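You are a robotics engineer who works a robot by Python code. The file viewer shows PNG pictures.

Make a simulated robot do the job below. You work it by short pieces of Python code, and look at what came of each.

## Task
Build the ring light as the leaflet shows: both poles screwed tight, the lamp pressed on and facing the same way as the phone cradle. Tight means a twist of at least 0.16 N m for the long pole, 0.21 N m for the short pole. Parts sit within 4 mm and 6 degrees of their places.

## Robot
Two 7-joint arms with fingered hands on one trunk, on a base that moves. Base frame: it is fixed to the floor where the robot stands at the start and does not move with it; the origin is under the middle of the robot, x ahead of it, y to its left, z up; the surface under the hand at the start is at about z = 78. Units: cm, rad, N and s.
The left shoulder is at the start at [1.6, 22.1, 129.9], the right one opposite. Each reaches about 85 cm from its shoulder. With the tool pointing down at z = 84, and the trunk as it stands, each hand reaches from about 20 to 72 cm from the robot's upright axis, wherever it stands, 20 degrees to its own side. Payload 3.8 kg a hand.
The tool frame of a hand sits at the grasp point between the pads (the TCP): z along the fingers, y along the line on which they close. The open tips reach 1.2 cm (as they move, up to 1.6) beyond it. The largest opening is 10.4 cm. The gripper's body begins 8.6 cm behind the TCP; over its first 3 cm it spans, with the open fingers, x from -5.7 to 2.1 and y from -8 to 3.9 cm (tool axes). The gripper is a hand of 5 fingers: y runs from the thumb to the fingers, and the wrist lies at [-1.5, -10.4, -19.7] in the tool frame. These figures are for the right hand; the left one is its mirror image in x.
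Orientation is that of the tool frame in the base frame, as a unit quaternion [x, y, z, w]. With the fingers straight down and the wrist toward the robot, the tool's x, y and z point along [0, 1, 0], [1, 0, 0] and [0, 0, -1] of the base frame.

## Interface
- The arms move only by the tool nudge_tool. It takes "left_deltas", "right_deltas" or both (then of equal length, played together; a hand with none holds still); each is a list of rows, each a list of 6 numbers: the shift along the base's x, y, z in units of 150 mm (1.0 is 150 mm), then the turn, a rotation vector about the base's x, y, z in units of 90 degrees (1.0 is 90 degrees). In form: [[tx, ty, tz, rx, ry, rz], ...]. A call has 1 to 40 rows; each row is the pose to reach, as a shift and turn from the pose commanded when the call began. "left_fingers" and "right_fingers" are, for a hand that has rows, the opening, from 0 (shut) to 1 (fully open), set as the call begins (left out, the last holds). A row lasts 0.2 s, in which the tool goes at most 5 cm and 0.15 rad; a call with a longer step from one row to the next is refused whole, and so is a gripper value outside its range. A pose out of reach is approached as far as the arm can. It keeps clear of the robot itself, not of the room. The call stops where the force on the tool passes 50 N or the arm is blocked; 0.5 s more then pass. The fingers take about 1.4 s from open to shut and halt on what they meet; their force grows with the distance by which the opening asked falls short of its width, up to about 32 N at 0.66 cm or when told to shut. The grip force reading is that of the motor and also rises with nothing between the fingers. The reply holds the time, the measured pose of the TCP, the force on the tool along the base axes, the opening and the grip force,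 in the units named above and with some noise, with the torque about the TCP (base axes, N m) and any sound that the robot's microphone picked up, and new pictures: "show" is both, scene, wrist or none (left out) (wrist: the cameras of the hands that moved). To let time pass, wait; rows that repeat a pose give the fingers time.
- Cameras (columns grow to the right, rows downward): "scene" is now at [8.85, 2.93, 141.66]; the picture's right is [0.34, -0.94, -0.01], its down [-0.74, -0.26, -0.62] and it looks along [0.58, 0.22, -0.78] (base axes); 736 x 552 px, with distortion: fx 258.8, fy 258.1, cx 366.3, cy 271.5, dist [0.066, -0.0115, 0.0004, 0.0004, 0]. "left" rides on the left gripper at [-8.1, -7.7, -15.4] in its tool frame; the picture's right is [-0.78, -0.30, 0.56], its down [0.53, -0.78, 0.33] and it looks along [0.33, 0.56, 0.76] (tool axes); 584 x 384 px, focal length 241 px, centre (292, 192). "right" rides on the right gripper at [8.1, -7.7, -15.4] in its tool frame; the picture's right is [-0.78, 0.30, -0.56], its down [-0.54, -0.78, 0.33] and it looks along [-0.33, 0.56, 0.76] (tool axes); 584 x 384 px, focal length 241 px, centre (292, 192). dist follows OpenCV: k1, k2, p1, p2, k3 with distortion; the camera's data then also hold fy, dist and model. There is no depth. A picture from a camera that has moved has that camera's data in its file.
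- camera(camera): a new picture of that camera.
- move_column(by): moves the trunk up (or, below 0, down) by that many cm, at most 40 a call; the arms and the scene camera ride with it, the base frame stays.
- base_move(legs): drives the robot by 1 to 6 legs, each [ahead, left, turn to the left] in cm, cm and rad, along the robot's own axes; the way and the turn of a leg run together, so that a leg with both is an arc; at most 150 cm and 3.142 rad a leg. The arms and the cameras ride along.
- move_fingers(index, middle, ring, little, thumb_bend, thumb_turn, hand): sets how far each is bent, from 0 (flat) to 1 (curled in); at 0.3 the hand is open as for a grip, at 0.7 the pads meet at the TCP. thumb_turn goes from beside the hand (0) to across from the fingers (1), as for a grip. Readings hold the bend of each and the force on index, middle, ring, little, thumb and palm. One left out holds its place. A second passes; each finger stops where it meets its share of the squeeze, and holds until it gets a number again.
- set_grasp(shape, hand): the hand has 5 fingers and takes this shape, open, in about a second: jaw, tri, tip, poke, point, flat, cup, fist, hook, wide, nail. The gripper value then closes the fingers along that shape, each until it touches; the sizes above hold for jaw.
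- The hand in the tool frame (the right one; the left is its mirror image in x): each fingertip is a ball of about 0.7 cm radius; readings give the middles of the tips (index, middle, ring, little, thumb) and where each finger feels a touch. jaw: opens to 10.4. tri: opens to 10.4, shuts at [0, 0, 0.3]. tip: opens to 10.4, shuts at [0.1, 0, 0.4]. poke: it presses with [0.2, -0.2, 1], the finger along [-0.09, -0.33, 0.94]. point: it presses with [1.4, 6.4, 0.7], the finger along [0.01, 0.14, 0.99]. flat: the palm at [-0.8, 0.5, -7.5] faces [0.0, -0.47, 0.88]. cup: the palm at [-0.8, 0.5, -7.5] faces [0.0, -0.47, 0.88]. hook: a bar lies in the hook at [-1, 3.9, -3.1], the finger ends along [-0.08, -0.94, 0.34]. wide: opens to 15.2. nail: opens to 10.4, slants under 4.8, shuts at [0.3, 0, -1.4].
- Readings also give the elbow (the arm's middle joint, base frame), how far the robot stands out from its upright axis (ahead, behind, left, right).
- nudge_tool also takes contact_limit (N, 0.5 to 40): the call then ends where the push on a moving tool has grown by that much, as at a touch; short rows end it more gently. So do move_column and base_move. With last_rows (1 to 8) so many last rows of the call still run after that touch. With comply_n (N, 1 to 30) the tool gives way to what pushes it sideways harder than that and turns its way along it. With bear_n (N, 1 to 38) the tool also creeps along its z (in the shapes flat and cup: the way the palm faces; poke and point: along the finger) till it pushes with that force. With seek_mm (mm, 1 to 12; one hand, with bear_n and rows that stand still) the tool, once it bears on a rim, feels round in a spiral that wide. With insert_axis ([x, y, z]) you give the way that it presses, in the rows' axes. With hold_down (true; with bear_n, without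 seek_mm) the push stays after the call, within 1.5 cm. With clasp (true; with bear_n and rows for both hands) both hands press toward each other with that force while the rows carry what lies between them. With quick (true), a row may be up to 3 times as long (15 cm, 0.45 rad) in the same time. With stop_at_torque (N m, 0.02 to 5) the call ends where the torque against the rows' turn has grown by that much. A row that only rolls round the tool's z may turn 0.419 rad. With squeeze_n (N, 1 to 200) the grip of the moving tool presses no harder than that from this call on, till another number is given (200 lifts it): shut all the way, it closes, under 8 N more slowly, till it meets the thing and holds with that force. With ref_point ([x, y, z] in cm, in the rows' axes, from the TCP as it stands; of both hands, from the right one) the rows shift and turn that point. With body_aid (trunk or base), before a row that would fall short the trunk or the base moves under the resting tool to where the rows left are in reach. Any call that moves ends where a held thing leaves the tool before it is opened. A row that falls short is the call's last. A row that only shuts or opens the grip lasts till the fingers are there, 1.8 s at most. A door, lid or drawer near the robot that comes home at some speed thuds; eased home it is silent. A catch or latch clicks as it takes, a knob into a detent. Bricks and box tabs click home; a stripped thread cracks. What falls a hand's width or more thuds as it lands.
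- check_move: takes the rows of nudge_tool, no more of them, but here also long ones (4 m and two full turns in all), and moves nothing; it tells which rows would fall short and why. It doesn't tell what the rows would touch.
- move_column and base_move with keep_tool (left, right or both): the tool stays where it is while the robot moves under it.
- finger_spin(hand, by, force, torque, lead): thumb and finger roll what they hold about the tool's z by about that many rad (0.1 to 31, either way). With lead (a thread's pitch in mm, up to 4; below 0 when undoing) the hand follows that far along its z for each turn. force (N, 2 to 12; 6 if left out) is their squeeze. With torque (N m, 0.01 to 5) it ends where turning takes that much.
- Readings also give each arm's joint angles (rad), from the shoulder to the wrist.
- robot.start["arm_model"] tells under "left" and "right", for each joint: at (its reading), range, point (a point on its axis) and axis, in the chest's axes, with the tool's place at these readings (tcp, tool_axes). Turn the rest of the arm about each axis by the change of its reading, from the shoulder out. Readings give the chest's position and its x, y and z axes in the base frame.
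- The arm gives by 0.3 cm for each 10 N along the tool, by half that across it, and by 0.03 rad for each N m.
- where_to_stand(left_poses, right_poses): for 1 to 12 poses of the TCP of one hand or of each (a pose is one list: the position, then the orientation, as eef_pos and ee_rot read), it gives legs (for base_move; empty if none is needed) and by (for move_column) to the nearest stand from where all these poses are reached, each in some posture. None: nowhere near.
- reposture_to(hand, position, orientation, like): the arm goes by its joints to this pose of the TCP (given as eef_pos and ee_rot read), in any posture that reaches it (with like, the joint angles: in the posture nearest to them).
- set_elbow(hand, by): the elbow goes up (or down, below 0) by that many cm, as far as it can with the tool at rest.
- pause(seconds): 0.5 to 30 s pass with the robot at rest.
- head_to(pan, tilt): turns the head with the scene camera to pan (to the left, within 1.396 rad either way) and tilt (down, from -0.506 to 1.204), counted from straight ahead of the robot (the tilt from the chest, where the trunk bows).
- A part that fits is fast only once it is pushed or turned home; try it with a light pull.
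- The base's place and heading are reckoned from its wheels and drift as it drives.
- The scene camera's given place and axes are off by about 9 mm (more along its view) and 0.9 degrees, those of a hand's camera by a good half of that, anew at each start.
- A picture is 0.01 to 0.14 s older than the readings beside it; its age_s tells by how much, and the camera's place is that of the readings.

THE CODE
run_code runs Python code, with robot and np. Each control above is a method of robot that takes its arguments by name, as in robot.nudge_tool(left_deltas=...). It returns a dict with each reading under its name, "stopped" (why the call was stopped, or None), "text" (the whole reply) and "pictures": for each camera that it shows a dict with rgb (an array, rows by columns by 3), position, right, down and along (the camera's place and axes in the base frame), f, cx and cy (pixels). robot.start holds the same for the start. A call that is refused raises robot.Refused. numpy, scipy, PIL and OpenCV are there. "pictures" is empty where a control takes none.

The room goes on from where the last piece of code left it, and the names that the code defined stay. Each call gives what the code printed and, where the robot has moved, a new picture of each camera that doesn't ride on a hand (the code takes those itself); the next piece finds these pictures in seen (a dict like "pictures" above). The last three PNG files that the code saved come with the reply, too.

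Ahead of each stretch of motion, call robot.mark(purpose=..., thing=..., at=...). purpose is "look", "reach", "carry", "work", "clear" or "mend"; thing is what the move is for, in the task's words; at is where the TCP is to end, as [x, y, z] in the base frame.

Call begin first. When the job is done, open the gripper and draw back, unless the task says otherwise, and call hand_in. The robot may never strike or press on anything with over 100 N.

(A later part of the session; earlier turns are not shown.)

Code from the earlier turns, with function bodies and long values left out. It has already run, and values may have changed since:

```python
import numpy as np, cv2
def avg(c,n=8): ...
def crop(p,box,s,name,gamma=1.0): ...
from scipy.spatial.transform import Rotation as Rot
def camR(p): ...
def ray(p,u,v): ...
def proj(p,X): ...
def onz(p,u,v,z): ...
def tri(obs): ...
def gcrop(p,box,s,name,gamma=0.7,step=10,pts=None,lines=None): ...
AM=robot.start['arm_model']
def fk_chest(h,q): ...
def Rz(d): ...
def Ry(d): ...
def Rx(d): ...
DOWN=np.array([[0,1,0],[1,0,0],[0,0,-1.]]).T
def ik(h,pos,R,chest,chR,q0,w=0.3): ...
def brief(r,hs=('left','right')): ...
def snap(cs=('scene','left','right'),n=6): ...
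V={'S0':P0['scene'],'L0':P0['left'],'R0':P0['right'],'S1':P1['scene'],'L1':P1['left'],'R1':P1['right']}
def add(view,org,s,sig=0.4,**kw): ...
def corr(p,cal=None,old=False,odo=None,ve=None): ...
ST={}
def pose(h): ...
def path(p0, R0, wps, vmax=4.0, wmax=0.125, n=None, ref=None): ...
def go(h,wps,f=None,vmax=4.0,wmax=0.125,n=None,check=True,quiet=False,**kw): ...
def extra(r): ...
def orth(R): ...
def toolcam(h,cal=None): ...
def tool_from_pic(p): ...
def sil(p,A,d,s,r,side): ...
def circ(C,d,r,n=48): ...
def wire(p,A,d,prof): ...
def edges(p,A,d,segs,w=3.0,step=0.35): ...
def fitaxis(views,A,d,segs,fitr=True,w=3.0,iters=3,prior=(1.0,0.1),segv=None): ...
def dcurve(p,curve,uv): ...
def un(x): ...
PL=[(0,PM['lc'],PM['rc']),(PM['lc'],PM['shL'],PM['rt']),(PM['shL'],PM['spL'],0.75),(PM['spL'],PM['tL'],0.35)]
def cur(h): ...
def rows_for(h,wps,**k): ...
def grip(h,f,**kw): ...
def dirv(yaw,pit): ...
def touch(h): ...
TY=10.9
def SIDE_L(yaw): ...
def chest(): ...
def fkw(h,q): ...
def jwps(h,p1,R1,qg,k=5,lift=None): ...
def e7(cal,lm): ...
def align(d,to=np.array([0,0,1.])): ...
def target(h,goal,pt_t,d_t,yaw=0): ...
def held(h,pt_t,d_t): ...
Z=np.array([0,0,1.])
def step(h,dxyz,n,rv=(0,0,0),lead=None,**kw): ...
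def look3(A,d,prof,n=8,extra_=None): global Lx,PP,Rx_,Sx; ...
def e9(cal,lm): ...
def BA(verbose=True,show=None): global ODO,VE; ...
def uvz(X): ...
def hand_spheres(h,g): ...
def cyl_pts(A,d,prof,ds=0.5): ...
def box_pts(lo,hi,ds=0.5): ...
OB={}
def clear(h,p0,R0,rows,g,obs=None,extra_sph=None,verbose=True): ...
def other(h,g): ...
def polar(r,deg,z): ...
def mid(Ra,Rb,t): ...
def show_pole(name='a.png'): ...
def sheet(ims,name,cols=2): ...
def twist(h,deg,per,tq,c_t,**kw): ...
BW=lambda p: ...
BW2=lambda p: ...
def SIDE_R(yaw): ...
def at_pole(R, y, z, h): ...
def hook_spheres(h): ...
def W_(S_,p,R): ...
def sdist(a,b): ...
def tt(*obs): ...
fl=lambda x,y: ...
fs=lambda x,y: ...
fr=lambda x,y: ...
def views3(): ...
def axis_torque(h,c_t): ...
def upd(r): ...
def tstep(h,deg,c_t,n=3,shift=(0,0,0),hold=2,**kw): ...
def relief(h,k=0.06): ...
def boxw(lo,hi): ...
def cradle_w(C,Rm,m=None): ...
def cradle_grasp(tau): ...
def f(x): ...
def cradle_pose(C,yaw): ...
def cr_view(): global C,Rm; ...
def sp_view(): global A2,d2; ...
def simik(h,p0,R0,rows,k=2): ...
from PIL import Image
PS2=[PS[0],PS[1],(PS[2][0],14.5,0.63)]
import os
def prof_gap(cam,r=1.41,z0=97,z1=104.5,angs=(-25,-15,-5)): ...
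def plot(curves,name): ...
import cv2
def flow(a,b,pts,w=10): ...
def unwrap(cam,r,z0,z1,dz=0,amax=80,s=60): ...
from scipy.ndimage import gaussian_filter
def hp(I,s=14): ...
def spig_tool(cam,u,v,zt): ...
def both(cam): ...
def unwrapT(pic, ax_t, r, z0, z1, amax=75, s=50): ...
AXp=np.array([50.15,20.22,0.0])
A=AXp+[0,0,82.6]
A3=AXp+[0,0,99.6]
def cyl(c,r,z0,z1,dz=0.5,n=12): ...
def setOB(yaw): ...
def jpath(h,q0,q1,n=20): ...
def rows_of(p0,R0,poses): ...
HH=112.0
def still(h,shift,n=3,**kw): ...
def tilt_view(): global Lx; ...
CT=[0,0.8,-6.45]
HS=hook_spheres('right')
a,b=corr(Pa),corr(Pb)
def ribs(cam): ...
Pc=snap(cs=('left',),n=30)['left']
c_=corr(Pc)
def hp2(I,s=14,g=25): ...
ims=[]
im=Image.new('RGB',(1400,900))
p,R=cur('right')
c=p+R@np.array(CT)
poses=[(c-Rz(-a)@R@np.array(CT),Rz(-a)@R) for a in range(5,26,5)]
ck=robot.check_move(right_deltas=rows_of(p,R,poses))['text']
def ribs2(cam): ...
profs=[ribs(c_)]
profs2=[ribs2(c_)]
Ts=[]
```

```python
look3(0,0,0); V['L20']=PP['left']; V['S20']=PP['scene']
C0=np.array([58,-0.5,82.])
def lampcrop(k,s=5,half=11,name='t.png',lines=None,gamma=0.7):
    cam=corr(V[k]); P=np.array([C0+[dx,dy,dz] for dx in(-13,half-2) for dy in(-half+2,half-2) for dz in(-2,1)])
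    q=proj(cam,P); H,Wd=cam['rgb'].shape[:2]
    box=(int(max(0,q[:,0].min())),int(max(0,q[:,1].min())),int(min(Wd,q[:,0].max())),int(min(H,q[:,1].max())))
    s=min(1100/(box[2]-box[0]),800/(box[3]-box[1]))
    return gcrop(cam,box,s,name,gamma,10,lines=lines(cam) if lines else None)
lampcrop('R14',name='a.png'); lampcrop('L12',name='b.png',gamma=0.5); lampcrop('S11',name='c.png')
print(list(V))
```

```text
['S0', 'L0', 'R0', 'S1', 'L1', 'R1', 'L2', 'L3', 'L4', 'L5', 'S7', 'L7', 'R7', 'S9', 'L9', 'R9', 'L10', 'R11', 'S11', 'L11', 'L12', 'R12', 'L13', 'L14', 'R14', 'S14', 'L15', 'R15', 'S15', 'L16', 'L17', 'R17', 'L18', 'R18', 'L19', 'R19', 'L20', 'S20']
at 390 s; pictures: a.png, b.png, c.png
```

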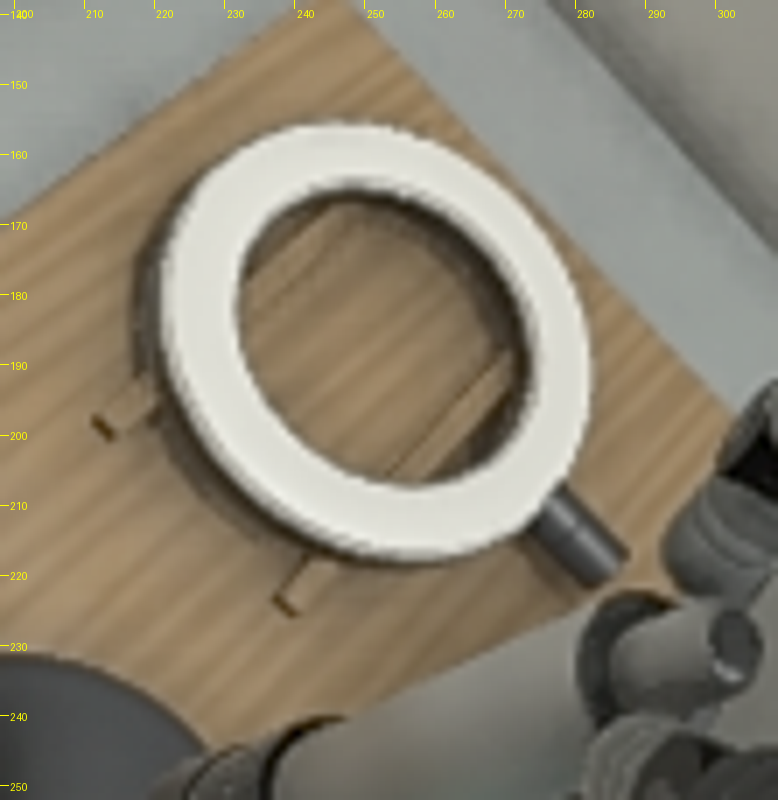

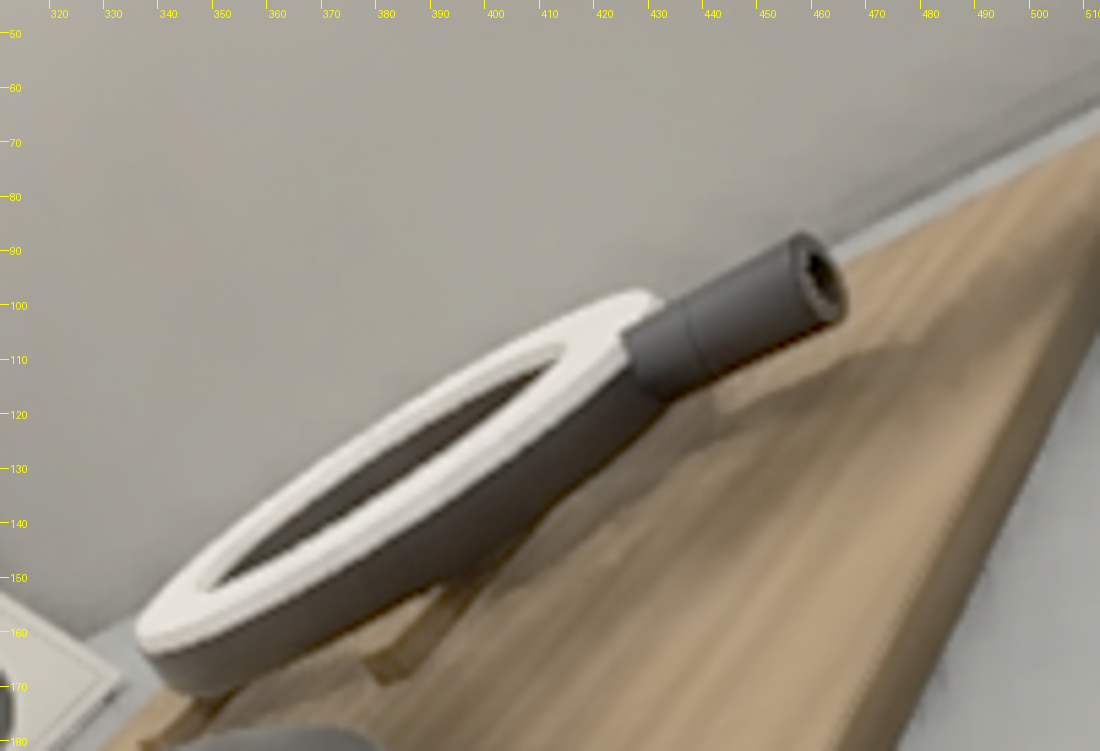

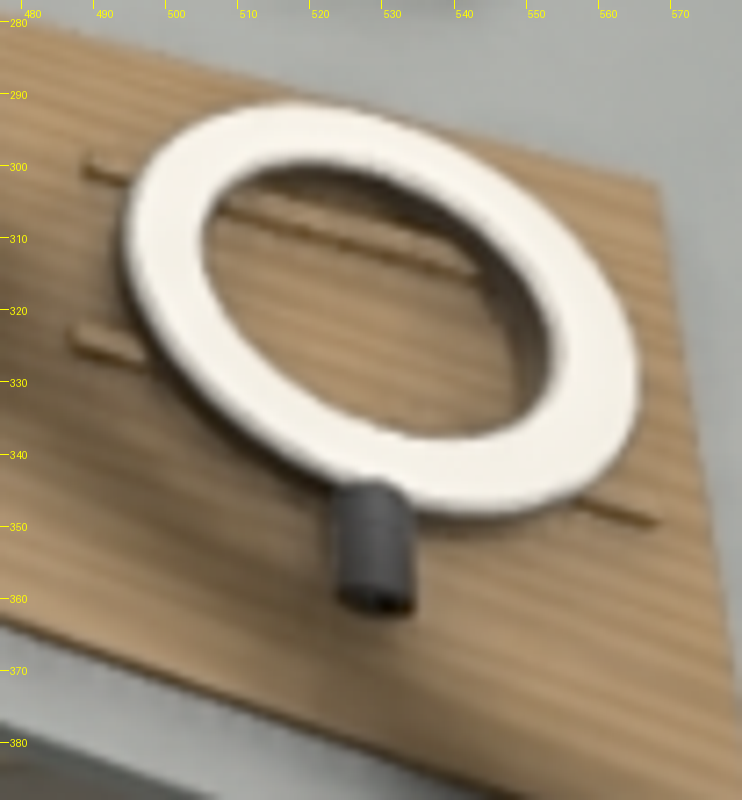

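```python
from scipy.optimize import least_squares
def rays(cam,uv):
    O=[];D=[]
    for u,v in uv:
        o,d=ray(cam,u,v); O.append(o); D.append(d)
    return np.array(O),np.array(D)
def white_contours(cam,box,seed,fr=0.72,s=6):
    g=cam['rgb'][box[1]:box[3],box[0]:box[2]].astype(np.float32).min(2)
    G=cv2.resize(g,None,fx=s,fy=s,interpolation=cv2.INTER_CUBIC)
    w=G[int((seed[1]-box[1])*s),int((seed[0]-box[0])*s)]
    m=(G>w*fr).astype(np.uint8); n,lab=cv2.connectedComponents(m); m=(lab==lab[int((seed[1]-box[1])*s),int((seed[0]-box[0])*s)]).astype(np.uint8)
    cs,h=cv2.findContours(m,cv2.RETR_CCOMP,cv2.CHAIN_APPROX_NONE); cs=sorted(cs,key=len)[::-1][:2]
    return [((c[::max(1,len(c)//70),0]+0.5)/s+box[:2]) for c in cs]
data={}
for k,box,seed,fr in(('R14',(212,148,290,224),(226,185),0.7),('S11',(488,285,572,352),(499,312),0.7),('R11',(228,290,310,384),(275,303),0.8),('L12',(332,92,440,168),(342,157),0.85)):
    cam=corr(V[k]); cs=white_contours(cam,np.array(box),seed,fr); data[k]=[rays(cam,c) for c in cs]; print(k,[len(c) for c in cs])
def rad(O,D,c,z):
    X=O+D*((z-O[:,2])/D[:,2])[:,None]; return np.hypot(X[:,0]-c[0],X[:,1]-c[1])
def res(x,keys):
    c=x[:2]; zt,Ro,Ri=x[2:5]; out=[]
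    for k in keys:
        (O,D),(O2,D2)=data[k]; w=np.abs(D[:,2]).mean()
        out+=[w*(np.minimum(rad(O,D,c,zt),rad(O,D,c,zt-0.3))-Ro),w*(np.maximum(rad(O2,D2,c,zt),rad(O2,D2,c,zt-0.3))-Ri)]
    return np.concatenate(out)
for keys in(['R14','S11','R11'],['R14','S11','R11','L12'],['S11','L12'],['R14','L12']):
    s=least_squares(res,[58,-0.5,82,7.7,5.3],args=(keys,),loss='soft_l1',f_scale=0.05); print(keys,s.x.round(2),np.median(np.abs(s.fun)).round(3))
```

```text
R14 [75, 71]
S11 [71, 76]
R11 [71, 71]
L12 [74, 74]
['R14', 'S11', 'R11'] [57.97  0.12 82.29  7.68  5.66] 0.054
['R14', 'S11', 'R11', 'L12'] [57.99  0.11 82.26  7.68  5.67] 0.057
['S11', 'L12'] [57.93  0.14 82.26  7.67  5.63] 0.041
['R14', 'L12'] [57.92  0.05 82.25  7.71  5.67] 0.043
at 390 s; pictures: none, as the robot has not moved
```

```python
LP=dict(Ro=7.68,Ri=5.55,zf=0.85,zb=-0.85,rs=1.15,Ls=11.7,zs=0.0)
# lamp frame: origin ring centre on the socket axis, -x toward socket mouth, z = facing
def lamp_w(C,Rm,cam=None,m=None):
    m=m or LP; X=np.array([1.,0,0])
    L=[circ(np.array([0,0,m['zf']]),Z,m['Ro']),circ(np.array([0,0,m['zf']]),Z,m['Ri']),circ(np.array([0,0,m['zb']]),Z,m['Ro']),circ(np.array([-m['Ls'],0,0]),X,m['rs']),circ(np.array([-m['Ls'],0,0]),X,0.65)]
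    L=[l@Rm.T+C for l in L]
    if cam is not None:
        for side in(1,-1): L.append(sil(cam,C,-Rm[:,0],np.array([m['Ro'],m['Ls']]),m['rs'],side))
    return L
obs=[(corr(V['L12']),461.8,95.2),(corr(V['S11']),529.2,359.6),(corr(V['R14']),285.0,219.8)]
X,e=tri(obs); print(X,e); 
LC=np.array([57.97,0.11,X[2]]); print(np.linalg.norm(X-LC),np.degrees(np.arctan2(*(LC-X)[[1,0]]))-TY)
LP['Ls']=float(np.linalg.norm(X-LC)); LP['zf']=82.26-X[2]; LR=Rz(np.degrees(np.arctan2(*(LC-X)[[1,0]])))
for k,n,g in(('R14','a.png',0.7),('L12','b.png',0.5),('S11','c.png',0.7)): lampcrop(k,name=n,gamma=g,lines=lambda cam:lamp_w(LC,LR,cam))
```

```text
[46.821 -2.021 81.339] [[-1.3, -0.5], [-0.1, 0.9], [-0.3, -0.2]]
11.350703909237307 -0.08083824651436089
at 390 s; pictures: a.png, b.png, c.png
```

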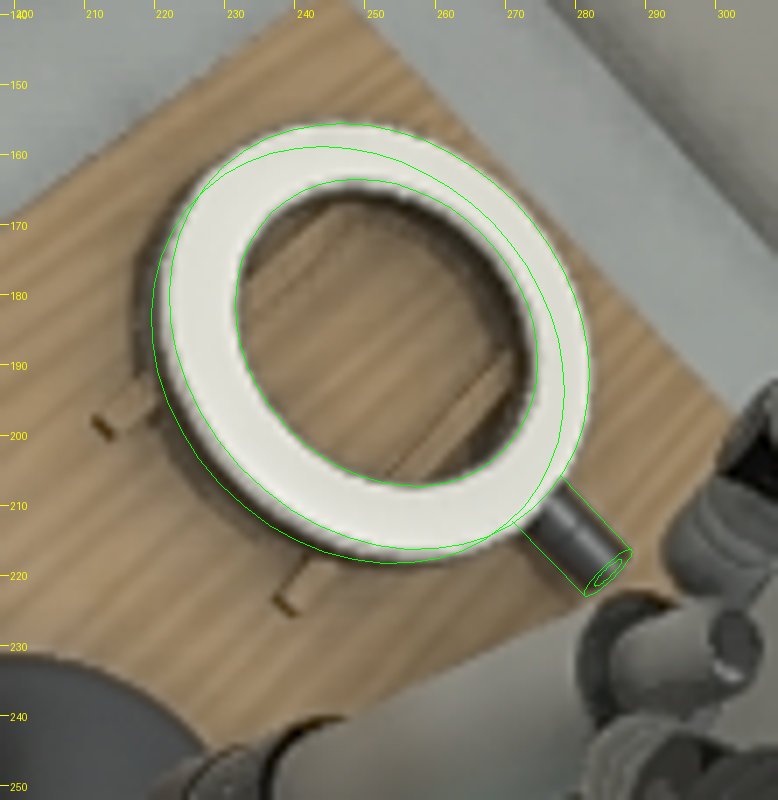

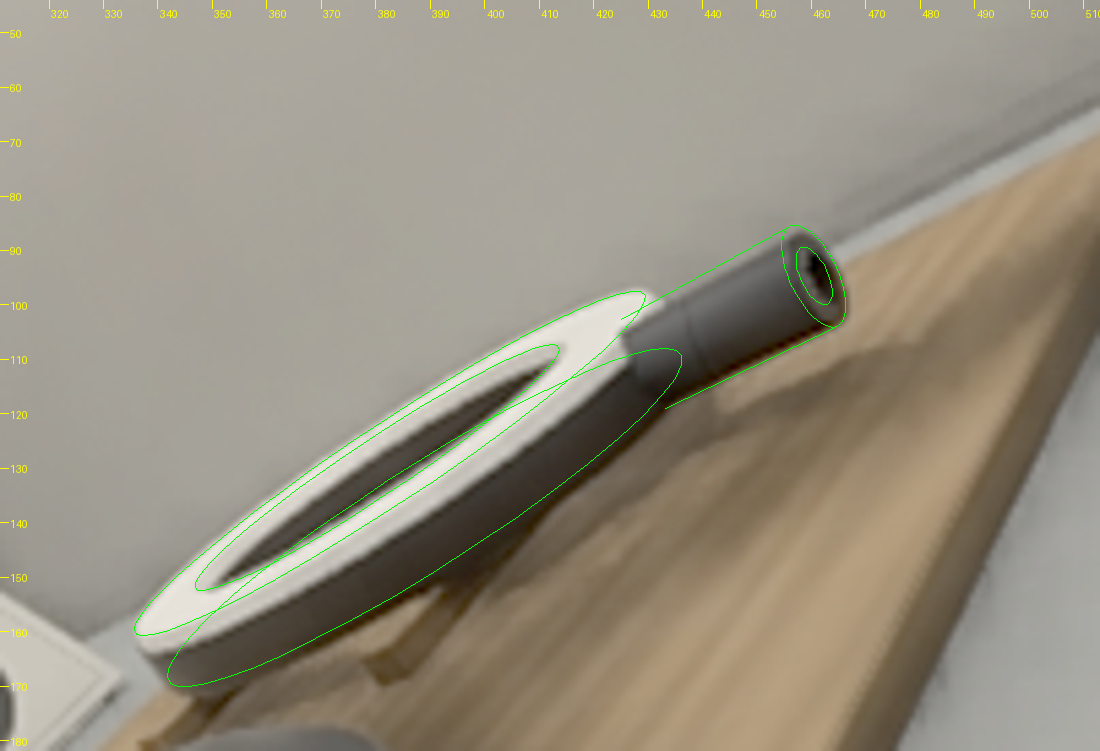

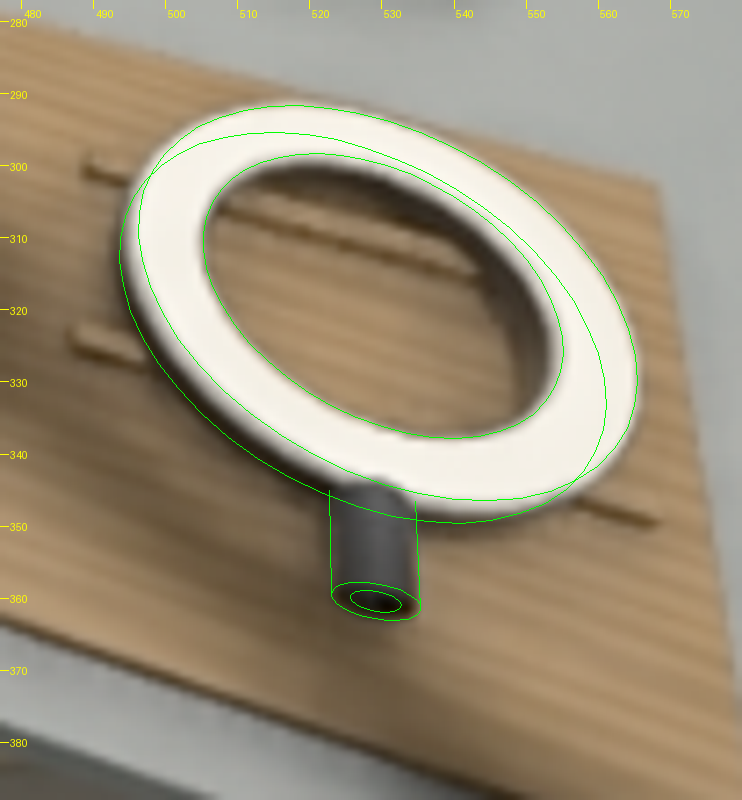

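```python
LP.update(Ro=7.73,Ri=5.5,zf=1.0,zb=-1.03,rs=1.07,Ls=11.35); LC=np.array([57.97,0.11,81.26]); LR=Rz(TY)
Uv=LR[:,0]; Vv=LR[:,1]
def W3(u,v,z): return u*Uv+v*Vv+np.array([0,0,z])
p,R=cur('right'); print(p,R.T@(AXp+[0,0,HH]-p),uvz(p))
Ry0=SIDE_R(-5)
Wout=[at_pole(R,0.0,-5.3,HH+0.6),at_pole(R,-0.7,-3.4,HH+0.8),at_pole(R,-2.0,0.5,HH+1.0),at_pole(SIDE_R(0),-9,3.0,HH+1.0)]
rows=rows_for('right',Wout,vmax=2.6); print(len(rows),robot.check_move(right_deltas=rows)['text']); simik('right',p,R,rows)
setOB(89)
HSo=np.array([s for s in HS if not(abs(s[3]-.75)<1e-6 or abs(s[3]-.85)<1e-6 or abs(s[3]-.95)<1e-6)]+[list(t)+[0.8] for t in [[0.82,3.3,-1.68],[-0.99,3.75,-0.92],[-2.91,3.12,-1.6],[-4.67,2.13,-3.1]]])
for rw in rows:
    pp=p+np.array(rw[:3])*15; RR=Rot.from_rotvec(np.array(rw[3:])*np.pi/2).as_matrix()@R; C=HSo[:,:3]@RR.T+pp
    print([ (np.linalg.norm(C[:,None]-OB[k][None],axis=2)-HSo[:,3:4]).min().round(1).item() for k in('short','cradle')],end=' ')
print()
# onward to the lamp
RG=Rz(TY)@DOWN; pG=LC+6.62*Uv+[0,0,0.38]; print(pG,uvz(pG),uvz(Wout[-1][0]))
W2=[(W3(55,-5,106),mid(Wout[-1][1],RG,0.45)),(W3(62,-10,94),mid(Wout[-1][1],RG,0.9)),(pG+[0,0,4.5],RG)]
rows2=path(p,R,Wout+W2); print(len(rows2),robot.check_move(right_deltas=rows2)['text']); simik('right',p,R,rows2)
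```

```text
[ 56.806  21.424 112.426] [-0.323  0.592 -6.744] [ 59.832  10.296 112.426]
8 every row is in reach
right fingertips at the last pose, as now bent (base frame): [[42.4, 9.8, 113.8], [41.9, 10.4, 112.1], [42.0, 10.4, 110.3], [43.4, 10.1, 108.6], [45.7, 5.3, 118.1]]
elbow V [-4.9, -7.2, -10.3, -15.8, -17.1] end q [ 0.43  0.32 -1.04  1.97 -1.11 -1.8   2.83] 0.0
[0.4, 1.7] [1.0, 1.7] [1.8, 2.1] [3.5, 2.6] [5.1, 3.3] [7.4, 5.1] [9.7, 7.3] [10.8, 7.7] 
[64.471  1.362 81.64 ] [ 63.565 -10.854  81.64 ] [ 50.069   1.372 113.   ]
23 every row is in reach
right fingertips at the last pose, as now bent (base frame): [[63.9, 2.1, 92.6], [63.7, 0.2, 93.0], [63.9, -1.4, 92.9], [64.8, -3.0, 91.6], [68.1, 7.3, 90.2]]
elbow V [-5.2, -9.1, -18.0, -23.2, -27.2, -30.1, -32.1, -33.0, -32.7, -31.3, -28.4, -25.4, -25.3] end q [ 0.96  0.63 -1.26  1.16  0.7  -0.77  0.74] 0.0
at 390 s; pictures: scene
```

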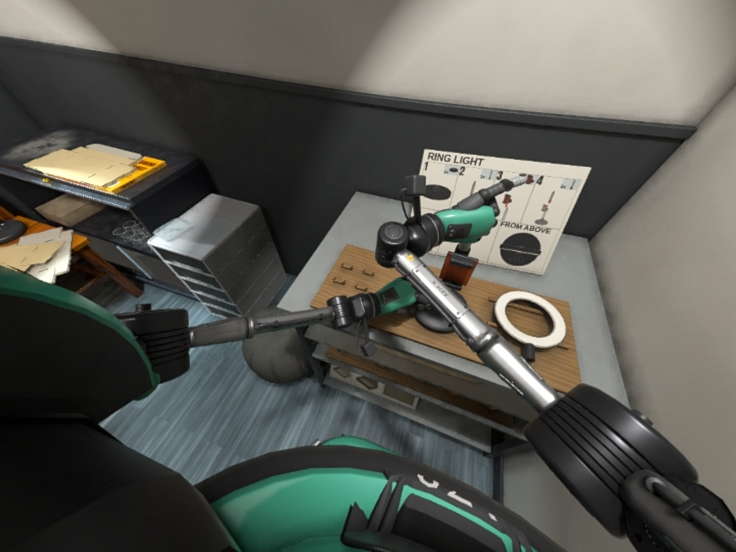

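```python
print({k:(np.shape(v)) for k,v in AM['right'].items()})
```

```text
{'at': (7,), 'range': (7, 2), 'point': (7, 3), 'axis': (7, 3), 'slides': (7,), 'tcp': (3,), 'tool_axes': (3, 3)}
at 390 s; pictures: none, as the robot has not moved
```

```python
import time
def skew(a): return np.array([[0,-a[2],a[1]],[a[2],0,-a[0]],[-a[1],a[0],0]])
class Arm:
    def __init__(s,h):
        m=AM[h]; s.ax=np.array(m['axis'],float); s.ax/=np.linalg.norm(s.ax,axis=1)[:,None]; s.pt=np.array(m['point'],float); s.at=np.array(m['at']); s.rg=np.array(m['range'])
        s.K=[skew(a) for a in s.ax]; s.K2=[k@k for k in s.K]; s.tcp=np.array(m['tcp']); s.TA=orth(np.array(m['tool_axes']).T); s.I=np.eye(3); s.c,s.cR=chest(); s.cR=orth(s.cR)
    def fk(s,q):
        R=s.cR.copy(); t=s.c.copy(); P=np.empty((7,3)); Ax=np.empty((7,3)); d=q-s.at; sn=np.sin(d); cs=1-np.cos(d)
        for i in range(7):
            P[i]=R@s.pt[i]+t; Ax[i]=R@s.ax[i]; R=R@(s.I+sn[i]*s.K[i]+cs[i]*s.K2[i]); t=P[i]-R@s.pt[i]
        return R@s.tcp+t,R@s.TA,P,Ax
    def follow(s,q,poses,pull=0.0,it=3):
        q=np.array(q,float); out=[]
        for pp,RR in poses:
            for j in range(it):
                p,R,P,Ax=s.fk(q); E=RR@R.T; e=np.r_[(pp-p)/30,0.5*(E[2,1]-E[1,2]),0.5*(E[0,2]-E[2,0]),0.5*(E[1,0]-E[0,1])]
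                J=np.vstack([np.cross(Ax,p-P).T/30,Ax.T]); Jp=J.T@np.linalg.inv(J@J.T+1e-4*np.eye(6)); dq=Jp@e
                if pull and j==0:
                    g=np.zeros(7); g[1]=pull*(0.4-q[1]); dq+=g-Jp@(J@g)
                q=np.clip(q+dq,s.rg[:,0],s.rg[:,1])
            out.append(np.r_[q,P[3]@Vv,np.linalg.norm(e),P[5]@Vv])
        return np.array(out)
def poses_of(p0,R0,rows):
    rows=np.array(rows); RR=Rot.from_rotvec(rows[:,3:]*np.pi/2).as_matrix()@R0; return list(zip(p0+rows[:,:3]*15,RR))
AR=Arm('right'); qn=np.array(ST['right_joint angles'])
t=time.time(); o=AR.follow(qn,poses_of(p,R,rows2)); print(time.time()-t); print(o[:,7].round(1),o[-1].round(2))
# try: turn to a larger yaw while withdrawing, then roll and lower
for yaw1,u1,v1,yaw2 in ((20,52,0,20),(35,54,0,30),(45,55,0,40),(35,58,0,30),(50,58,0,20),(20,60,0,10)):
    Wo=Wout[:3]+[(W3(u1,v1,113.5),SIDE_R(yaw1))]
    Rm=Rz(TY+yaw2)@Ry(-55)@DOWN
    W2=[(W3(62,-6,104),mid(SIDE_R(yaw1),Rm,0.8)),(W3(63.5,-10,93),mid(Rm,RG,0.7)),(pG+[0,0,4.5],RG)]
    rw=path(p,R,Wo+W2); o=AR.follow(qn,poses_of(p,R,rw),pull=0.05); print(yaw1,u1,v1,yaw2,len(rw),o[::2,7].round(0),o[-1,:7].round(2),o[:,8].max().round(3))
```

```text
0.04093647003173828
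[ -5.2  -6.9  -9.1 -14.3 -17.9 -20.6 -23.1 -25.2 -27.1 -28.6 -29.9 -31.  -31.9 -32.5 -32.9 -32.9 -32.6 -32.1 -31.2 -30.1 -28.4 -26.4 -25.4] [  0.97   0.63  -1.28   1.16   0.71  -0.77   0.75 -25.39   0.   -12.35]
20 52 0 20 27 [ -5.  -9. -20. -27. -29. -31. -32. -32. -32. -33. -33. -32. -28. -25.] [ 1.32  0.63 -1.89  1.16  0.91 -0.58  1.03] 0.0
35 54 0 30 30 [ -5.  -9. -17. -25. -30. -32. -33. -33. -33. -33. -33. -34. -32. -29. -24.] [ 1.53  0.53 -2.29  1.16  1.02 -0.43  1.24] 0.021
45 55 0 40 31 [ -5.  -9. -17. -24. -30. -32. -33. -33. -32. -34. -34. -34. -33. -29. -21. -17.] [ 1.78  0.31 -2.57  1.25  0.98 -0.2   1.75] 0.582
35 58 0 30 30 [ -5.  -9. -17. -24. -29. -31. -32. -33. -33. -33. -33. -34. -32. -29. -24.] [ 1.53  0.53 -2.29  1.16  1.02 -0.43  1.24] 0.006
50 58 0 20 31 [ -5.  -9. -16. -23. -29. -32. -32. -33. -33. -33. -32. -33. -33. -32. -28. -25.] [ 1.32  0.63 -1.89  1.16  0.91 -0.58  1.03] 0.068
20 60 0 10 27 [ -5.  -9. -18. -24. -26. -28. -30. -31. -32. -32. -32. -31. -29. -26.] [ 1.19  0.65 -1.66  1.16  0.84 -0.65  0.93] 0.0
at 390 s; pictures: none, as the robot has not moved
```

```python
def swivel(AR,q,target='low',n=400):
    q=np.array(q,float); p0,R0,P,_=AR.fk(q); best=q.copy(); zb=P[3,2]
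    for i in range(n):
        p,R,P,Ax=AR.fk(q); J=np.vstack([np.cross(Ax,p-P).T/30,Ax.T]); nv=np.linalg.svd(J)[2][-1]
        dz=(np.cross(Ax[:3],P[3]-P[:3])[:,2]*nv[:3]).sum()
        q2=AR.follow(q-0.02*np.sign(dz)*nv,[(p0,R0)],it=2)[0]
        if q2[8]>0.01: break
        q=q2[:7]; z=AR.fk(q)[2][3,2]
        if z<zb-1e-3: zb=z; best=q.copy()
        else: break
    return best
RE=Rz(TY-1)@Ry(-90)@DOWN; print(RE.round(2))
pE=AXp+[0,0,112.65+17.97+3.5]+0.38*RE[:,2]*-1
for yaw1,u1,v1 in ((0,50,1.4),(15,52,1.0),(10,53,1.5)):
    Wo=Wout[:3]+[(W3(u1,v1,113.3),SIDE_R(yaw1))]
    rw=path(p,R,Wo,vmax=2.6); o=AR.follow(qn,poses_of(p,R,rw),pull=0.05); q1=swivel(AR,o[-1,:7]); print('out',o[:,7].round(0),'tucked',q1.round(2),uvz(AR.fk(q1)[2][3]).round(1))
    pa,Ra=Wo[-1]
    for W2 in ([(W3(55,-5,106),mid(Ra,RG,0.45)),(W3(62,-10,94),mid(Ra,RG,0.9)),(pG+[0,0,4.5],RG)],[(W3(61,-3,108),mid(Ra,RG,0.3)),(W3(63.5,-9,95),mid(Ra,RG,0.75)),(pG+[0,0,4.5],RG)]):
        rw=path(pa,Ra,W2); o=AR.follow(q1,poses_of(pa,Ra,rw),pull=0.05); print('  ',len(rw),o[:,7].round(0),o[-1,:7].round(2),o[:,8].max().round(3))
    qg=AR.follow(o[-1,:7],[(pG,RG)],it=8)[0,:7]
    Wc=[(pG+[0,0,5],RG),(W3(62,-10,101),mid(RG,RE,0.4)),(W3(58,-6,121),mid(RG,RE,0.85)),(W3(54.5,2,133),RE),(pE,RE)]
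    rw=path(pG,RG,Wc); o=AR.follow(qg,poses_of(pG,RG,rw),pull=0.05); print('  carry',len(rw),o[:,7].round(0),o[-1,:7].round(2),o[:,8].max().round(3))
```

```text
[[-0.17  0.    0.99]
 [ 0.99  0.    0.17]
 [ 0.    1.   -0.  ]]
out [ -5.  -6.  -7.  -8. -11. -13. -16. -17.] tucked [ 0.04 -0.01 -0.7   1.98 -1.47 -1.37  2.7 ] [  6.5  -8.2 100.8]
   20 [ -9. -11. -12. -14. -16. -18. -20. -22. -24. -25. -26. -27. -28. -28. -28. -28. -27. -25. -24. -23.] [ 0.74  0.52 -0.83  1.16  0.53 -0.88  0.53] 0.0
   19 [ -9. -10. -11. -13. -15. -16. -18. -20. -22. -23. -25. -26. -26. -27. -27. -26. -25. -24. -24.] [ 0.78  0.55 -0.93  1.16  0.57 -0.86  0.58] 0.0
  carry 20 [-23. -24. -26. -28. -29. -29. -30. -30. -30. -29. -29. -28. -27. -26. -25. -23. -21. -18. -16. -15.] [ 0.52  0.21 -0.8   2.11 -1.28 -0.88  1.19] 0.0
out [ -5.  -6.  -7.  -8. -12. -17. -21. -23.] tucked [-0.05  0.05 -0.55  2.1  -1.26 -1.01  2.62] [  4.  -10.4 100.5]
   19 [-11. -13. -15. -17. -20. -22. -24. -26. -28. -29. -30. -30. -30. -29. -29. -27. -26. -24. -23.] [ 0.76  0.54 -0.88  1.16  0.55 -0.87  0.56] 0.0
   18 [-11. -12. -14. -16. -18. -21. -23. -24. -26. -27. -28. -28. -28. -28. -27. -26. -25. -24.] [ 0.82  0.57 -0.99  1.16  0.6  -0.84  0.61] 0.0
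  carry 20 [-23. -24. -26. -28. -29. -30. -30. -31. -31. -31. -30. -29. -29. -28. -27. -25. -23. -20. -17. -16.] [ 0.58  0.26 -0.84  2.11 -1.25 -0.94  1.21] 0.0
out [ -5.  -6.  -7.  -8. -11. -15. -19. -20.] tucked [ 0.02  0.01 -0.59  2.01 -1.33 -1.12  2.65] [  6.1  -9.  100.7]
   19 [-10. -12. -14. -16. -18. -20. -23. -25. -26. -28. -29. -29. -29. -29. -28. -27. -26. -24. -23.] [ 0.75  0.53 -0.85  1.16  0.54 -0.88  0.54] 0.0
   18 [-10. -11. -13. -15. -17. -19. -21. -23. -25. -26. -27. -27. -28. -27. -27. -26. -25. -24.] [ 0.8   0.56 -0.96  1.16  0.58 -0.85  0.6 ] 0.0
  carry 20 [-23. -24. -26. -28. -29. -30. -30. -30. -30. -30. -30. -29. -28. -27. -26. -24. -22. -19. -16. -15.] [ 0.55  0.24 -0.82  2.11 -1.27 -0.91  1.2 ] 0.0
at 390 s; pictures: none, as the robot has not moved
```

```python
def mind(S_,poses,keys=('short','cradle','pole')):
    O=np.vstack([OB[k][::2] for k in keys]); out=[]
    for pp,RR in poses:
        C=S_[:,:3]@RR.T+pp; out.append((np.linalg.norm(C[:,None]-O[None],axis=2)-S_[:,3:4]).min())
    return np.array(out)
HT=hand_spheres('right',10.4)
def PR(yaw,pitch): return Rz(TY+yaw)@Ry(-pitch)@DOWN
for (u1,v1,z1,yaw,pit) in ((52,2,118,-10,70),(56,1,118,-15,60),(58,0,116,-20,50),(60,0,116,-25,40),(56,0,114,-20,45),(60,-2,112,-25,30)):
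    Ra=PR(yaw,pit); pa=W3(u1,v1,z1)
    Wo=Wout[:3]+[(W3(52.5,4.0,114.5),mid(R,Ra,0.2)),(pa,Ra)]
    rw=path(p,R,Wo,vmax=3); PS_=poses_of(p,R,rw); o=AR.follow(qn,PS_,pull=0.05); q1=swivel(AR,o[-1,:7])
    print((u1,v1,z1,yaw,pit),len(rw),'out',o[:,7].round(0),'err',o[:,8].max().round(3),'clr',mind(HSo,PS_).round(1)[3:],mind(HT,PS_[-1:]).round(1),'\n   tucked',q1.round(2),uvz(AR.fk(q1)[2][3]).round(1))
    W2=[(W3(62.5,-8.5,98),mid(Ra,RG,0.7)),(pG+[0,0,4.5],RG)]
    rw=path(pa,Ra,W2); o=AR.follow(q1,poses_of(pa,Ra,rw),pull=0.05); print('   down',len(rw),o[:,7].round(0),o[-1,:7].round(2),o[:,8].max().round(3))
    qg=AR.follow(o[-1,:7],[(pG,RG)],it=8)[0,:7]
    rw=path(pG,RG,Wc); o=AR.follow(qg,poses_of(pG,RG,rw),pull=0.05); print('   carry',len(rw),o[:,7].round(0),o[-1,:7].round(2),o[:,8].max().round(3))
```

```text
(52, 2, 118, -10, 70) 18 out [ -5.  -6.  -8.  -9. -12. -14. -16. -17. -19. -20. -21. -22. -23. -24. -25. -26. -27. -27.] err 0.0 clr [3.6 5.5 6.2 6.6 7.  7.5 8.1 8.7 9.3 9.8 9.8 9.7 9.6 9.4 9.3] [6.7] 
   tucked [-0.05  0.04 -0.51  2.19 -1.35 -0.67  1.07] [  4.2 -10.2 100.5]
   down 12 [-10. -11. -13. -14. -16. -17. -18. -19. -19. -18. -18. -18.] [ 0.57  0.28 -0.35  1.16  0.27 -0.98  0.24] 0.0
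   carry 20 [-17. -18. -19. -20. -20. -20. -20. -20. -19. -17. -15. -13. -10.  -9.  -8.  -5.  -1.   2.   2.   2.] [-0.05 -0.4  -0.41  2.12 -1.07  0.04  0.33] 0.278
(56, 1, 118, -15, 60) 18 out [ -5.  -6.  -8.  -9. -12. -15. -16. -17. -18. -20. -21. -22. -22. -23. -24. -25. -25. -25.] err 0.0 clr [ 3.7  5.9  6.8  7.1  7.5  8.   8.6  9.2  9.7  9.8  9.9  9.9 10.  10.   9.9] [6.2] 
   tucked [ 0.13 -0.06 -0.47  2.1  -1.09 -0.85  0.79] [  9.3  -7.4 101.2]
   down 12 [ -8.  -9. -10. -12. -13. -14. -15. -16. -16. -16. -16. -16.] [ 0.54  0.22 -0.25  1.16  0.21 -1.    0.16] 0.0
   carry 20 [-15. -16. -17. -18. -18. -18. -18. -17. -16. -15. -14. -12.  -9.  -8.  -6.  -4.  -1.   2.   2.   2.] [-0.05 -0.4  -0.42  2.12 -0.9   0.04  0.16] 0.264
(58, 0, 116, -20, 50) 18 out [ -5.  -6.  -8. -10. -12. -14. -16. -17. -18. -19. -20. -21. -22. -22. -23. -23. -23. -23.] err 0.0 clr [3.8 6.1 7.3 7.7 8.1 8.6 9.1 9.4 9.3 9.1 9.  8.7 8.5 8.1 7.8] [5.7] 
   tucked [ 0.24 -0.1  -0.45  2.01 -0.98 -1.05  0.71] [ 12.6  -6.1 102.3]
   down 11 [ -7.  -8.  -9. -11. -12. -13. -14. -14. -15. -15. -15.] [ 0.53  0.17 -0.18  1.16  0.17 -1.01  0.12] 0.0
   carry 20 [-15. -15. -16. -16. -17. -17. -16. -16. -15. -14. -13. -11.  -9.  -8.  -6.  -3.  -0.   2.   2.   2.] [-0.04 -0.4  -0.42  2.12 -0.8   0.03  0.07] 0.258
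(60, 0, 116, -25, 40) 18 out [ -5.  -6.  -8. -10. -12. -14. -16. -17. -18. -18. -19. -20. -20. -20. -20. -20. -20. -20.] err 0.0 clr [3.8 6.2 7.8 8.3 8.9 9.3 9.2 9.  8.7 8.5 8.2 7.9 7.7 7.4 7.4] [4.9] 
   tucked [ 0.41 -0.18 -0.41  1.88 -0.91 -1.26  0.65] [ 17.   -4.1 104.5]
   down 11 [ -5.  -6.  -8.  -9. -10. -11. -12. -13. -14. -14. -14.] [ 0.53  0.14 -0.14  1.16  0.14 -1.01  0.08] 0.0
   carry 20 [-14. -14. -15. -15. -15. -15. -15. -15. -14. -13. -12. -10.  -9.  -7.  -5.  -3.  -0.   2.   2.   2.] [-0.04 -0.4  -0.42  2.12 -0.73  0.03 -0.  ] 0.255
(56, 0, 114, -20, 45) 18 out [ -5.  -6.  -8. -10. -12. -15. -16. -17. -19. -20. -21. -22. -22. -23. -23. -23. -24. -24.] err 0.0 clr [3.8 6.2 7.5 7.9 8.2 8.7 9.2 9.7 9.9 9.9 9.7 9.4 9.1 8.7 8.6] [6.2] 
   tucked [ 0.2  -0.08 -0.47  2.07 -0.93 -1.13  0.68] [ 11.4  -6.6 101.8]
   down 10 [ -7.  -8. -10. -11. -13. -14. -14. -15. -15. -15.] [ 0.53  0.17 -0.18  1.16  0.16 -1.01  0.11] 0.0
   carry 20 [-14. -15. -16. -16. -16. -16. -16. -16. -15. -14. -12. -11.  -9.  -7.  -6.  -3.  -0.   2.   2.   2.] [-0.04 -0.4  -0.42  2.12 -0.79  0.03  0.05] 0.258
(60, -2, 112, -25, 30) 19 out [ -5.  -6.  -8.  -9. -12. -14. -16. -17. -18. -19. -20. -21. -21. -22. -22. -22. -22. -22. -22.] err 0.0 clr [3.6 5.7 7.9 8.6 9.1 9.7 9.8 9.8 9.6 9.5 9.2 8.9 7.9 6.8 5.8 5.3] [5.3] 
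   tucked [ 0.42 -0.15 -0.34  1.86 -0.75 -1.35  0.59] [ 17.4  -5.  104.5]
   down 9 [ -6.  -7.  -9. -10. -12. -13. -13. -14. -14.] [ 0.53  0.12 -0.11  1.16  0.12 -1.01  0.06] 0.0
   carry 20 [-13. -14. -14. -15. -15. -15. -15. -14. -14. -13. -12. -10.  -8.  -7.  -5.  -3.  -0.   2.   2.   2.] [-0.04 -0.4  -0.42  2.12 -0.7   0.03 -0.04] 0.253
at 390 s; pictures: none, as the robot has not moved
```

```python
def swivel_to(AR,q,dzw):
    q=np.array(q,float); p0,R0,P,_=AR.fk(q); z0=P[3,2]
    for i in range(400):
        p_,R_,P,Ax=AR.fk(q)
        if (P[3,2]-z0)*np.sign(dzw)>=abs(dzw): break
        J=np.vstack([np.cross(Ax,p_-P).T/30,Ax.T]); nv=np.linalg.svd(J)[2][-1]
        dz=(np.cross(Ax[:3],P[3]-P[:3])[:,2]*nv[:3]).sum()
        q=AR.follow(q+0.02*np.sign(dz)*np.sign(dzw)*nv,[(p0,R0)],it=2)[0,:7]
    return q
Ra=PR(-25,40); pa=W3(60,0,116)
Wo=Wout[:3]+[(W3(52.5,4.0,114.5),mid(R,Ra,0.2)),(pa,Ra)]
rw=path(p,R,Wo,vmax=3); o=AR.follow(qn,poses_of(p,R,rw),pull=0.05); qs=o[-1,:7]; print(qs.round(2),uvz(AR.fk(qs)[2][3]).round(1))
print(robot.check_move(right_deltas=rw)['text'])
W2=[(W3(62.5,-8.5,98),mid(Ra,RG,0.7)),(pG+[0,0,4.5],RG)]
for dz in(-4,-7,-9,-10.5):
    q1=swivel_to(AR,qs,dz); print(dz,uvz(AR.fk(q1)[2][3]).round(1))
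    rw=path(pa,Ra,W2); o=AR.follow(q1,poses_of(pa,Ra,rw),pull=0.05); print('   down',o[:,7].round(0),o[-1,:7].round(2),o[:,8].max().round(3))
    qg=AR.follow(o[-1,:7],[(pG,RG)],it=8)[0,:7]
    rw=path(pG,RG,Wc); o=AR.follow(qg,poses_of(pG,RG,rw),pull=0.05); print('   carry',o[:,7].round(0),o[-1,:7].round(2),o[:,8].max().round(3))
```

```text
[ 0.91  0.42 -1.    1.88 -0.35 -1.68  1.21] [ 26.1 -20.2 113.7]
every row is in reach
right fingertips at the last pose, as now bent (base frame): [[54.8, 13.2, 120.7], [53.7, 11.7, 120.6], [53.3, 10.0, 120.5], [54.1, 8.0, 119.9], [61.1, 16.0, 122.2]]
-4 [ 23.8 -16.7 109.5]
   down [-17. -19. -20. -22. -23. -23. -23. -23. -23. -22. -21.] [ 0.66  0.45 -0.65  1.16  0.44 -0.93  0.43] 0.0
   carry [-20. -21. -23. -25. -25. -26. -26. -26. -25. -24. -22. -20. -17. -16. -15. -13. -11.  -9.  -7.  -6.] [ 0.27 -0.09 -0.6   2.11 -1.44 -0.53  1.07] 0.0
-7 [ 21.3 -12.5 106.6]
   down [-13. -15. -16. -17. -18. -19. -20. -20. -19. -19. -19.] [ 0.59  0.33 -0.44  1.16  0.32 -0.97  0.29] 0.0
   carry [-18. -19. -20. -21. -22. -22. -22. -21. -20. -19. -17. -15. -12. -10.  -9.  -7.  -2.   1.   2.   2.] [-0.06 -0.4  -0.41  2.12 -1.24  0.06  0.49] 0.303
-9 [ 18.2  -6.5 104.7]
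   down [ -7.  -9. -10. -11. -13. -14. -14. -15. -15. -15. -15.] [ 0.54  0.19 -0.22  1.16  0.19 -1.    0.14] 0.0
   carry [-15. -16. -16. -17. -17. -17. -17. -17. -16. -15. -13. -11.  -9.  -8.  -6.  -4.  -1.   2.   2.   2.] [-0.04 -0.4  -0.42  2.12 -0.85  0.03  0.11] 0.261
-10.5 [ 16.8  -3.8 104.5]
   down [ -4.  -6.  -7.  -9. -10. -11. -12. -13. -13. -14. -14.] [ 0.53  0.13 -0.13  1.16  0.13 -1.01  0.07] 0.0
   carry [-14. -14. -15. -15. -15. -15. -15. -15. -14. -13. -12. -10.  -8.  -7.  -5.  -3.  -0.   2.   2.   2.] [-0.04 -0.4  -0.42  2.12 -0.72  0.03 -0.02] 0.254
at 390 s; pictures: scene
```

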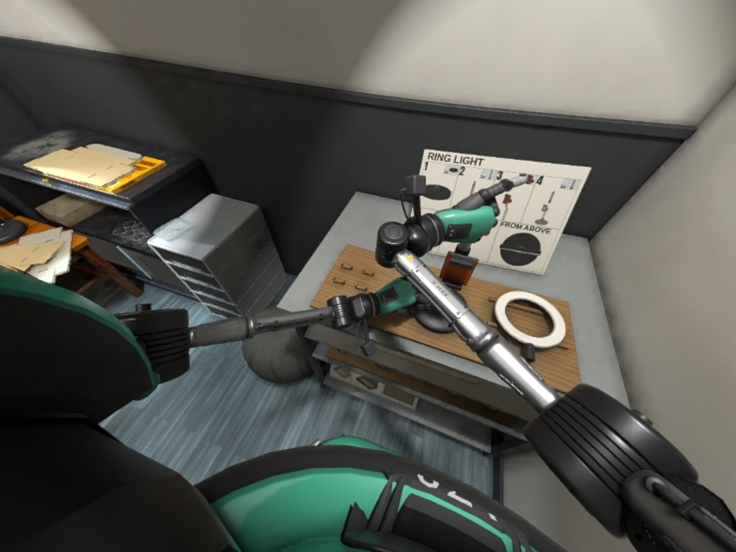

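```python
robot.mark(purpose='clear',thing='short pole',at=list(W3(52.5,4.0,114.5)))
p,R=cur('right')
rows=[[0]*6]*4+path(p,R,Wo[:4],vmax=2.6)
r=upd(robot.nudge_tool(right_deltas=rows,right_fingers=1.0,contact_limit=9)); brief(r); extra(r); touch('right'); print(uvz(np.array(ST['right_elbow'])))
AR=Arm('right'); p,R=cur('right'); rw=path(p,R,[(pa,Ra)]); o=AR.follow(ST['right_joint angles'],poses_of(p,R,rw),pull=0.05); print(o[:,7].round(0),o[-1].round(2),mind(HSo,poses_of(p,R,rw)).round(1))
```

```text
t 397.3 stopped: None
  left pos [46.61, 23.56, 83.24] q [0.83, 0.395, 0.164, 0.357] F [-0.9, 1.7, 15.2] T [-0.04, 0.01, 0.02] gap 0.31 grip 0.1
    joints [0.44, 0.6, -1.126, 1.297, 0.304, 0.421, 0.389] elbow [5.84, 50.55, 107.11] ff [0.0, 0.0, 0.0, 0.0, 14.6, 0.1]
  right pos [50.69, 13.91, 114.4] q [0.756, 0.15, 0.636, 0.038] F [0.0, 0.5, -0.3] T [0.02, 0.03, 0.01] gap 3.99 grip 0.1
    joints [0.454, 0.157, -0.969, 1.871, -1.166, -1.758, 2.428] elbow [19.58, -9.12, 104.43] ff [0.0, 0.0, 0.1, 0.0, 0.0, 0.1]
  >> right joints allow a turn about the tool's z of: [1.047, -6.283]
  >> stops so far: 1
  gap 3.99 grip 0.1 ff [0.0, 0.0, 0.1, 0.0, 0.0, 0.1] 
  tips [[0.83, 3.34, -1.61], [-1.02, 3.65, -1.03], [-2.73, 3.1, -1.68], [-4.69, 2.1, -3.01], [4.86, 4.87, -4.23]] 
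  touch None
[ 17.502 -12.658 104.43 ]
[-13. -14. -14. -15. -16. -16. -17. -17. -18. -18. -18. -18. -18.] [  0.81   0.35  -0.88   1.88  -0.45  -1.64   1.11 -18.38   0.     7.38] [8.2 8.4 8.5 8.3 8.  7.7 7.5 7.3 7.2 7.2 7.2 7.3 7.4]
at 397 s; pictures: scene
```

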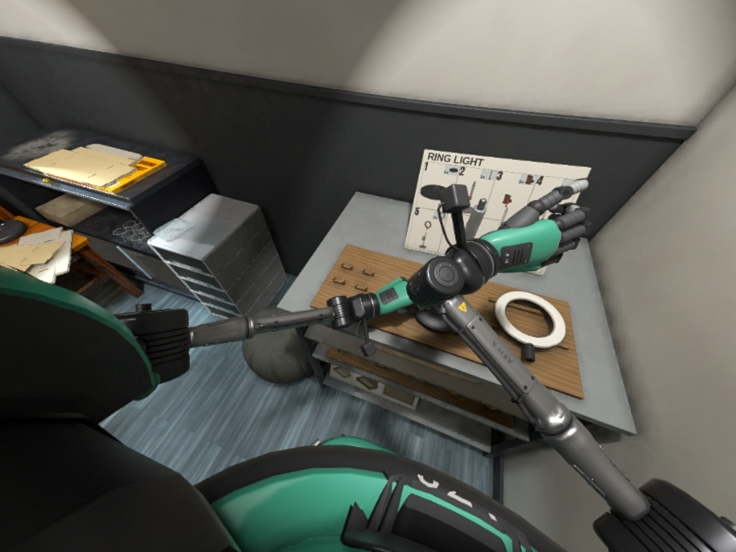

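```python
robot.mark(purpose='reach',thing='lamp',at=list(pG))
r=go('right',[(pa,Ra)]); print(uvz(np.array(ST['right_elbow'])))
if r and r['stopped'] is None:
    r=upd(robot.set_grasp(shape='tri',hand='right'))
    by=105.3-ST['right_elbow'][2]; print('by',by)
    r=upd(robot.set_elbow(hand='right',by=by)); brief(r,('right',)); extra(r); print(uvz(np.array(ST['right_elbow'])))
    AR=Arm('right'); p,R=cur('right'); rw=path(p,R,W2); PS_=poses_of(p,R,rw); o=AR.follow(ST['right_joint angles'],PS_,pull=0.05); print(o[:,7].round(0),o[-1].round(2),mind(HT,PS_).round(1))
    print(robot.check_move(right_deltas=rw)['text'])
look3(0,0,0); V['R21']=PP['right']; V['S21']=PP['scene']; V['L21']=PP['left']
gcrop(Rx_,(0,0,584,384),2,'a.png',0.7,50,lines=wire(Rx_,A3,Z,PS2)+wire(Rx_,A,Z,PL)+lamp_w(LC,LR,Rx_))
```

```text
t 400.5 stopped: None
  right pos [58.87, 11.22, 115.86] q [0.74, 0.578, 0.213, 0.27] F [-0.3, 0.0, 0.0] T [0.03, 0.01, 0.0] gap 3.99 grip 0.1
    joints [0.787, 0.354, -0.869, 1.881, -0.459, -1.621, 1.103] elbow [27.66, -13.64, 111.25] ff [0.0, 0.0, 0.0, 0.0, 0.0, 0.0]
  >> right joints allow a turn about the tool's z of: [1.396, -4.538]
  >> stops so far: 1
[ 24.582 -18.624 111.25 ]
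by -5.950000000000003
t 402.6 stopped: None
  right pos [58.87, 11.21, 115.88] q [0.741, 0.578, 0.212, 0.27] F [-0.5, -0.8, 0.8] T [-0.01, 0.0, 0.0] gap 9.89 grip 0.1
    joints [0.515, 0.038, -0.55, 1.883, -0.757, -1.41, 0.796] elbow [21.13, -5.99, 105.36] ff [0.0, 0.0, 0.0, 0.1, 0.0, 0.0]
  >> stops so far: 1
[ 19.616  -9.878 105.36 ]
[-10. -12. -13. -15. -16. -17. -17. -18. -18. -17. -17.] [  0.56   0.27  -0.33   1.16   0.26  -0.99   0.22 -17.2    0.   -12.35] [5.5 4.7 3.  2.1 2.7 3.9 5.3 6.6 7.8 8.6 8.9]
every row is in reach
right fingertips at the last pose, as now bent (base frame): [[70.0, 3.1, 86.0], [70.4, 1.3, 85.9], [64.3, -1.5, 91.8], [64.4, -2.6, 92.5], [58.6, -0.1, 86.1]]
at 403 s; pictures: scene, a.png
```

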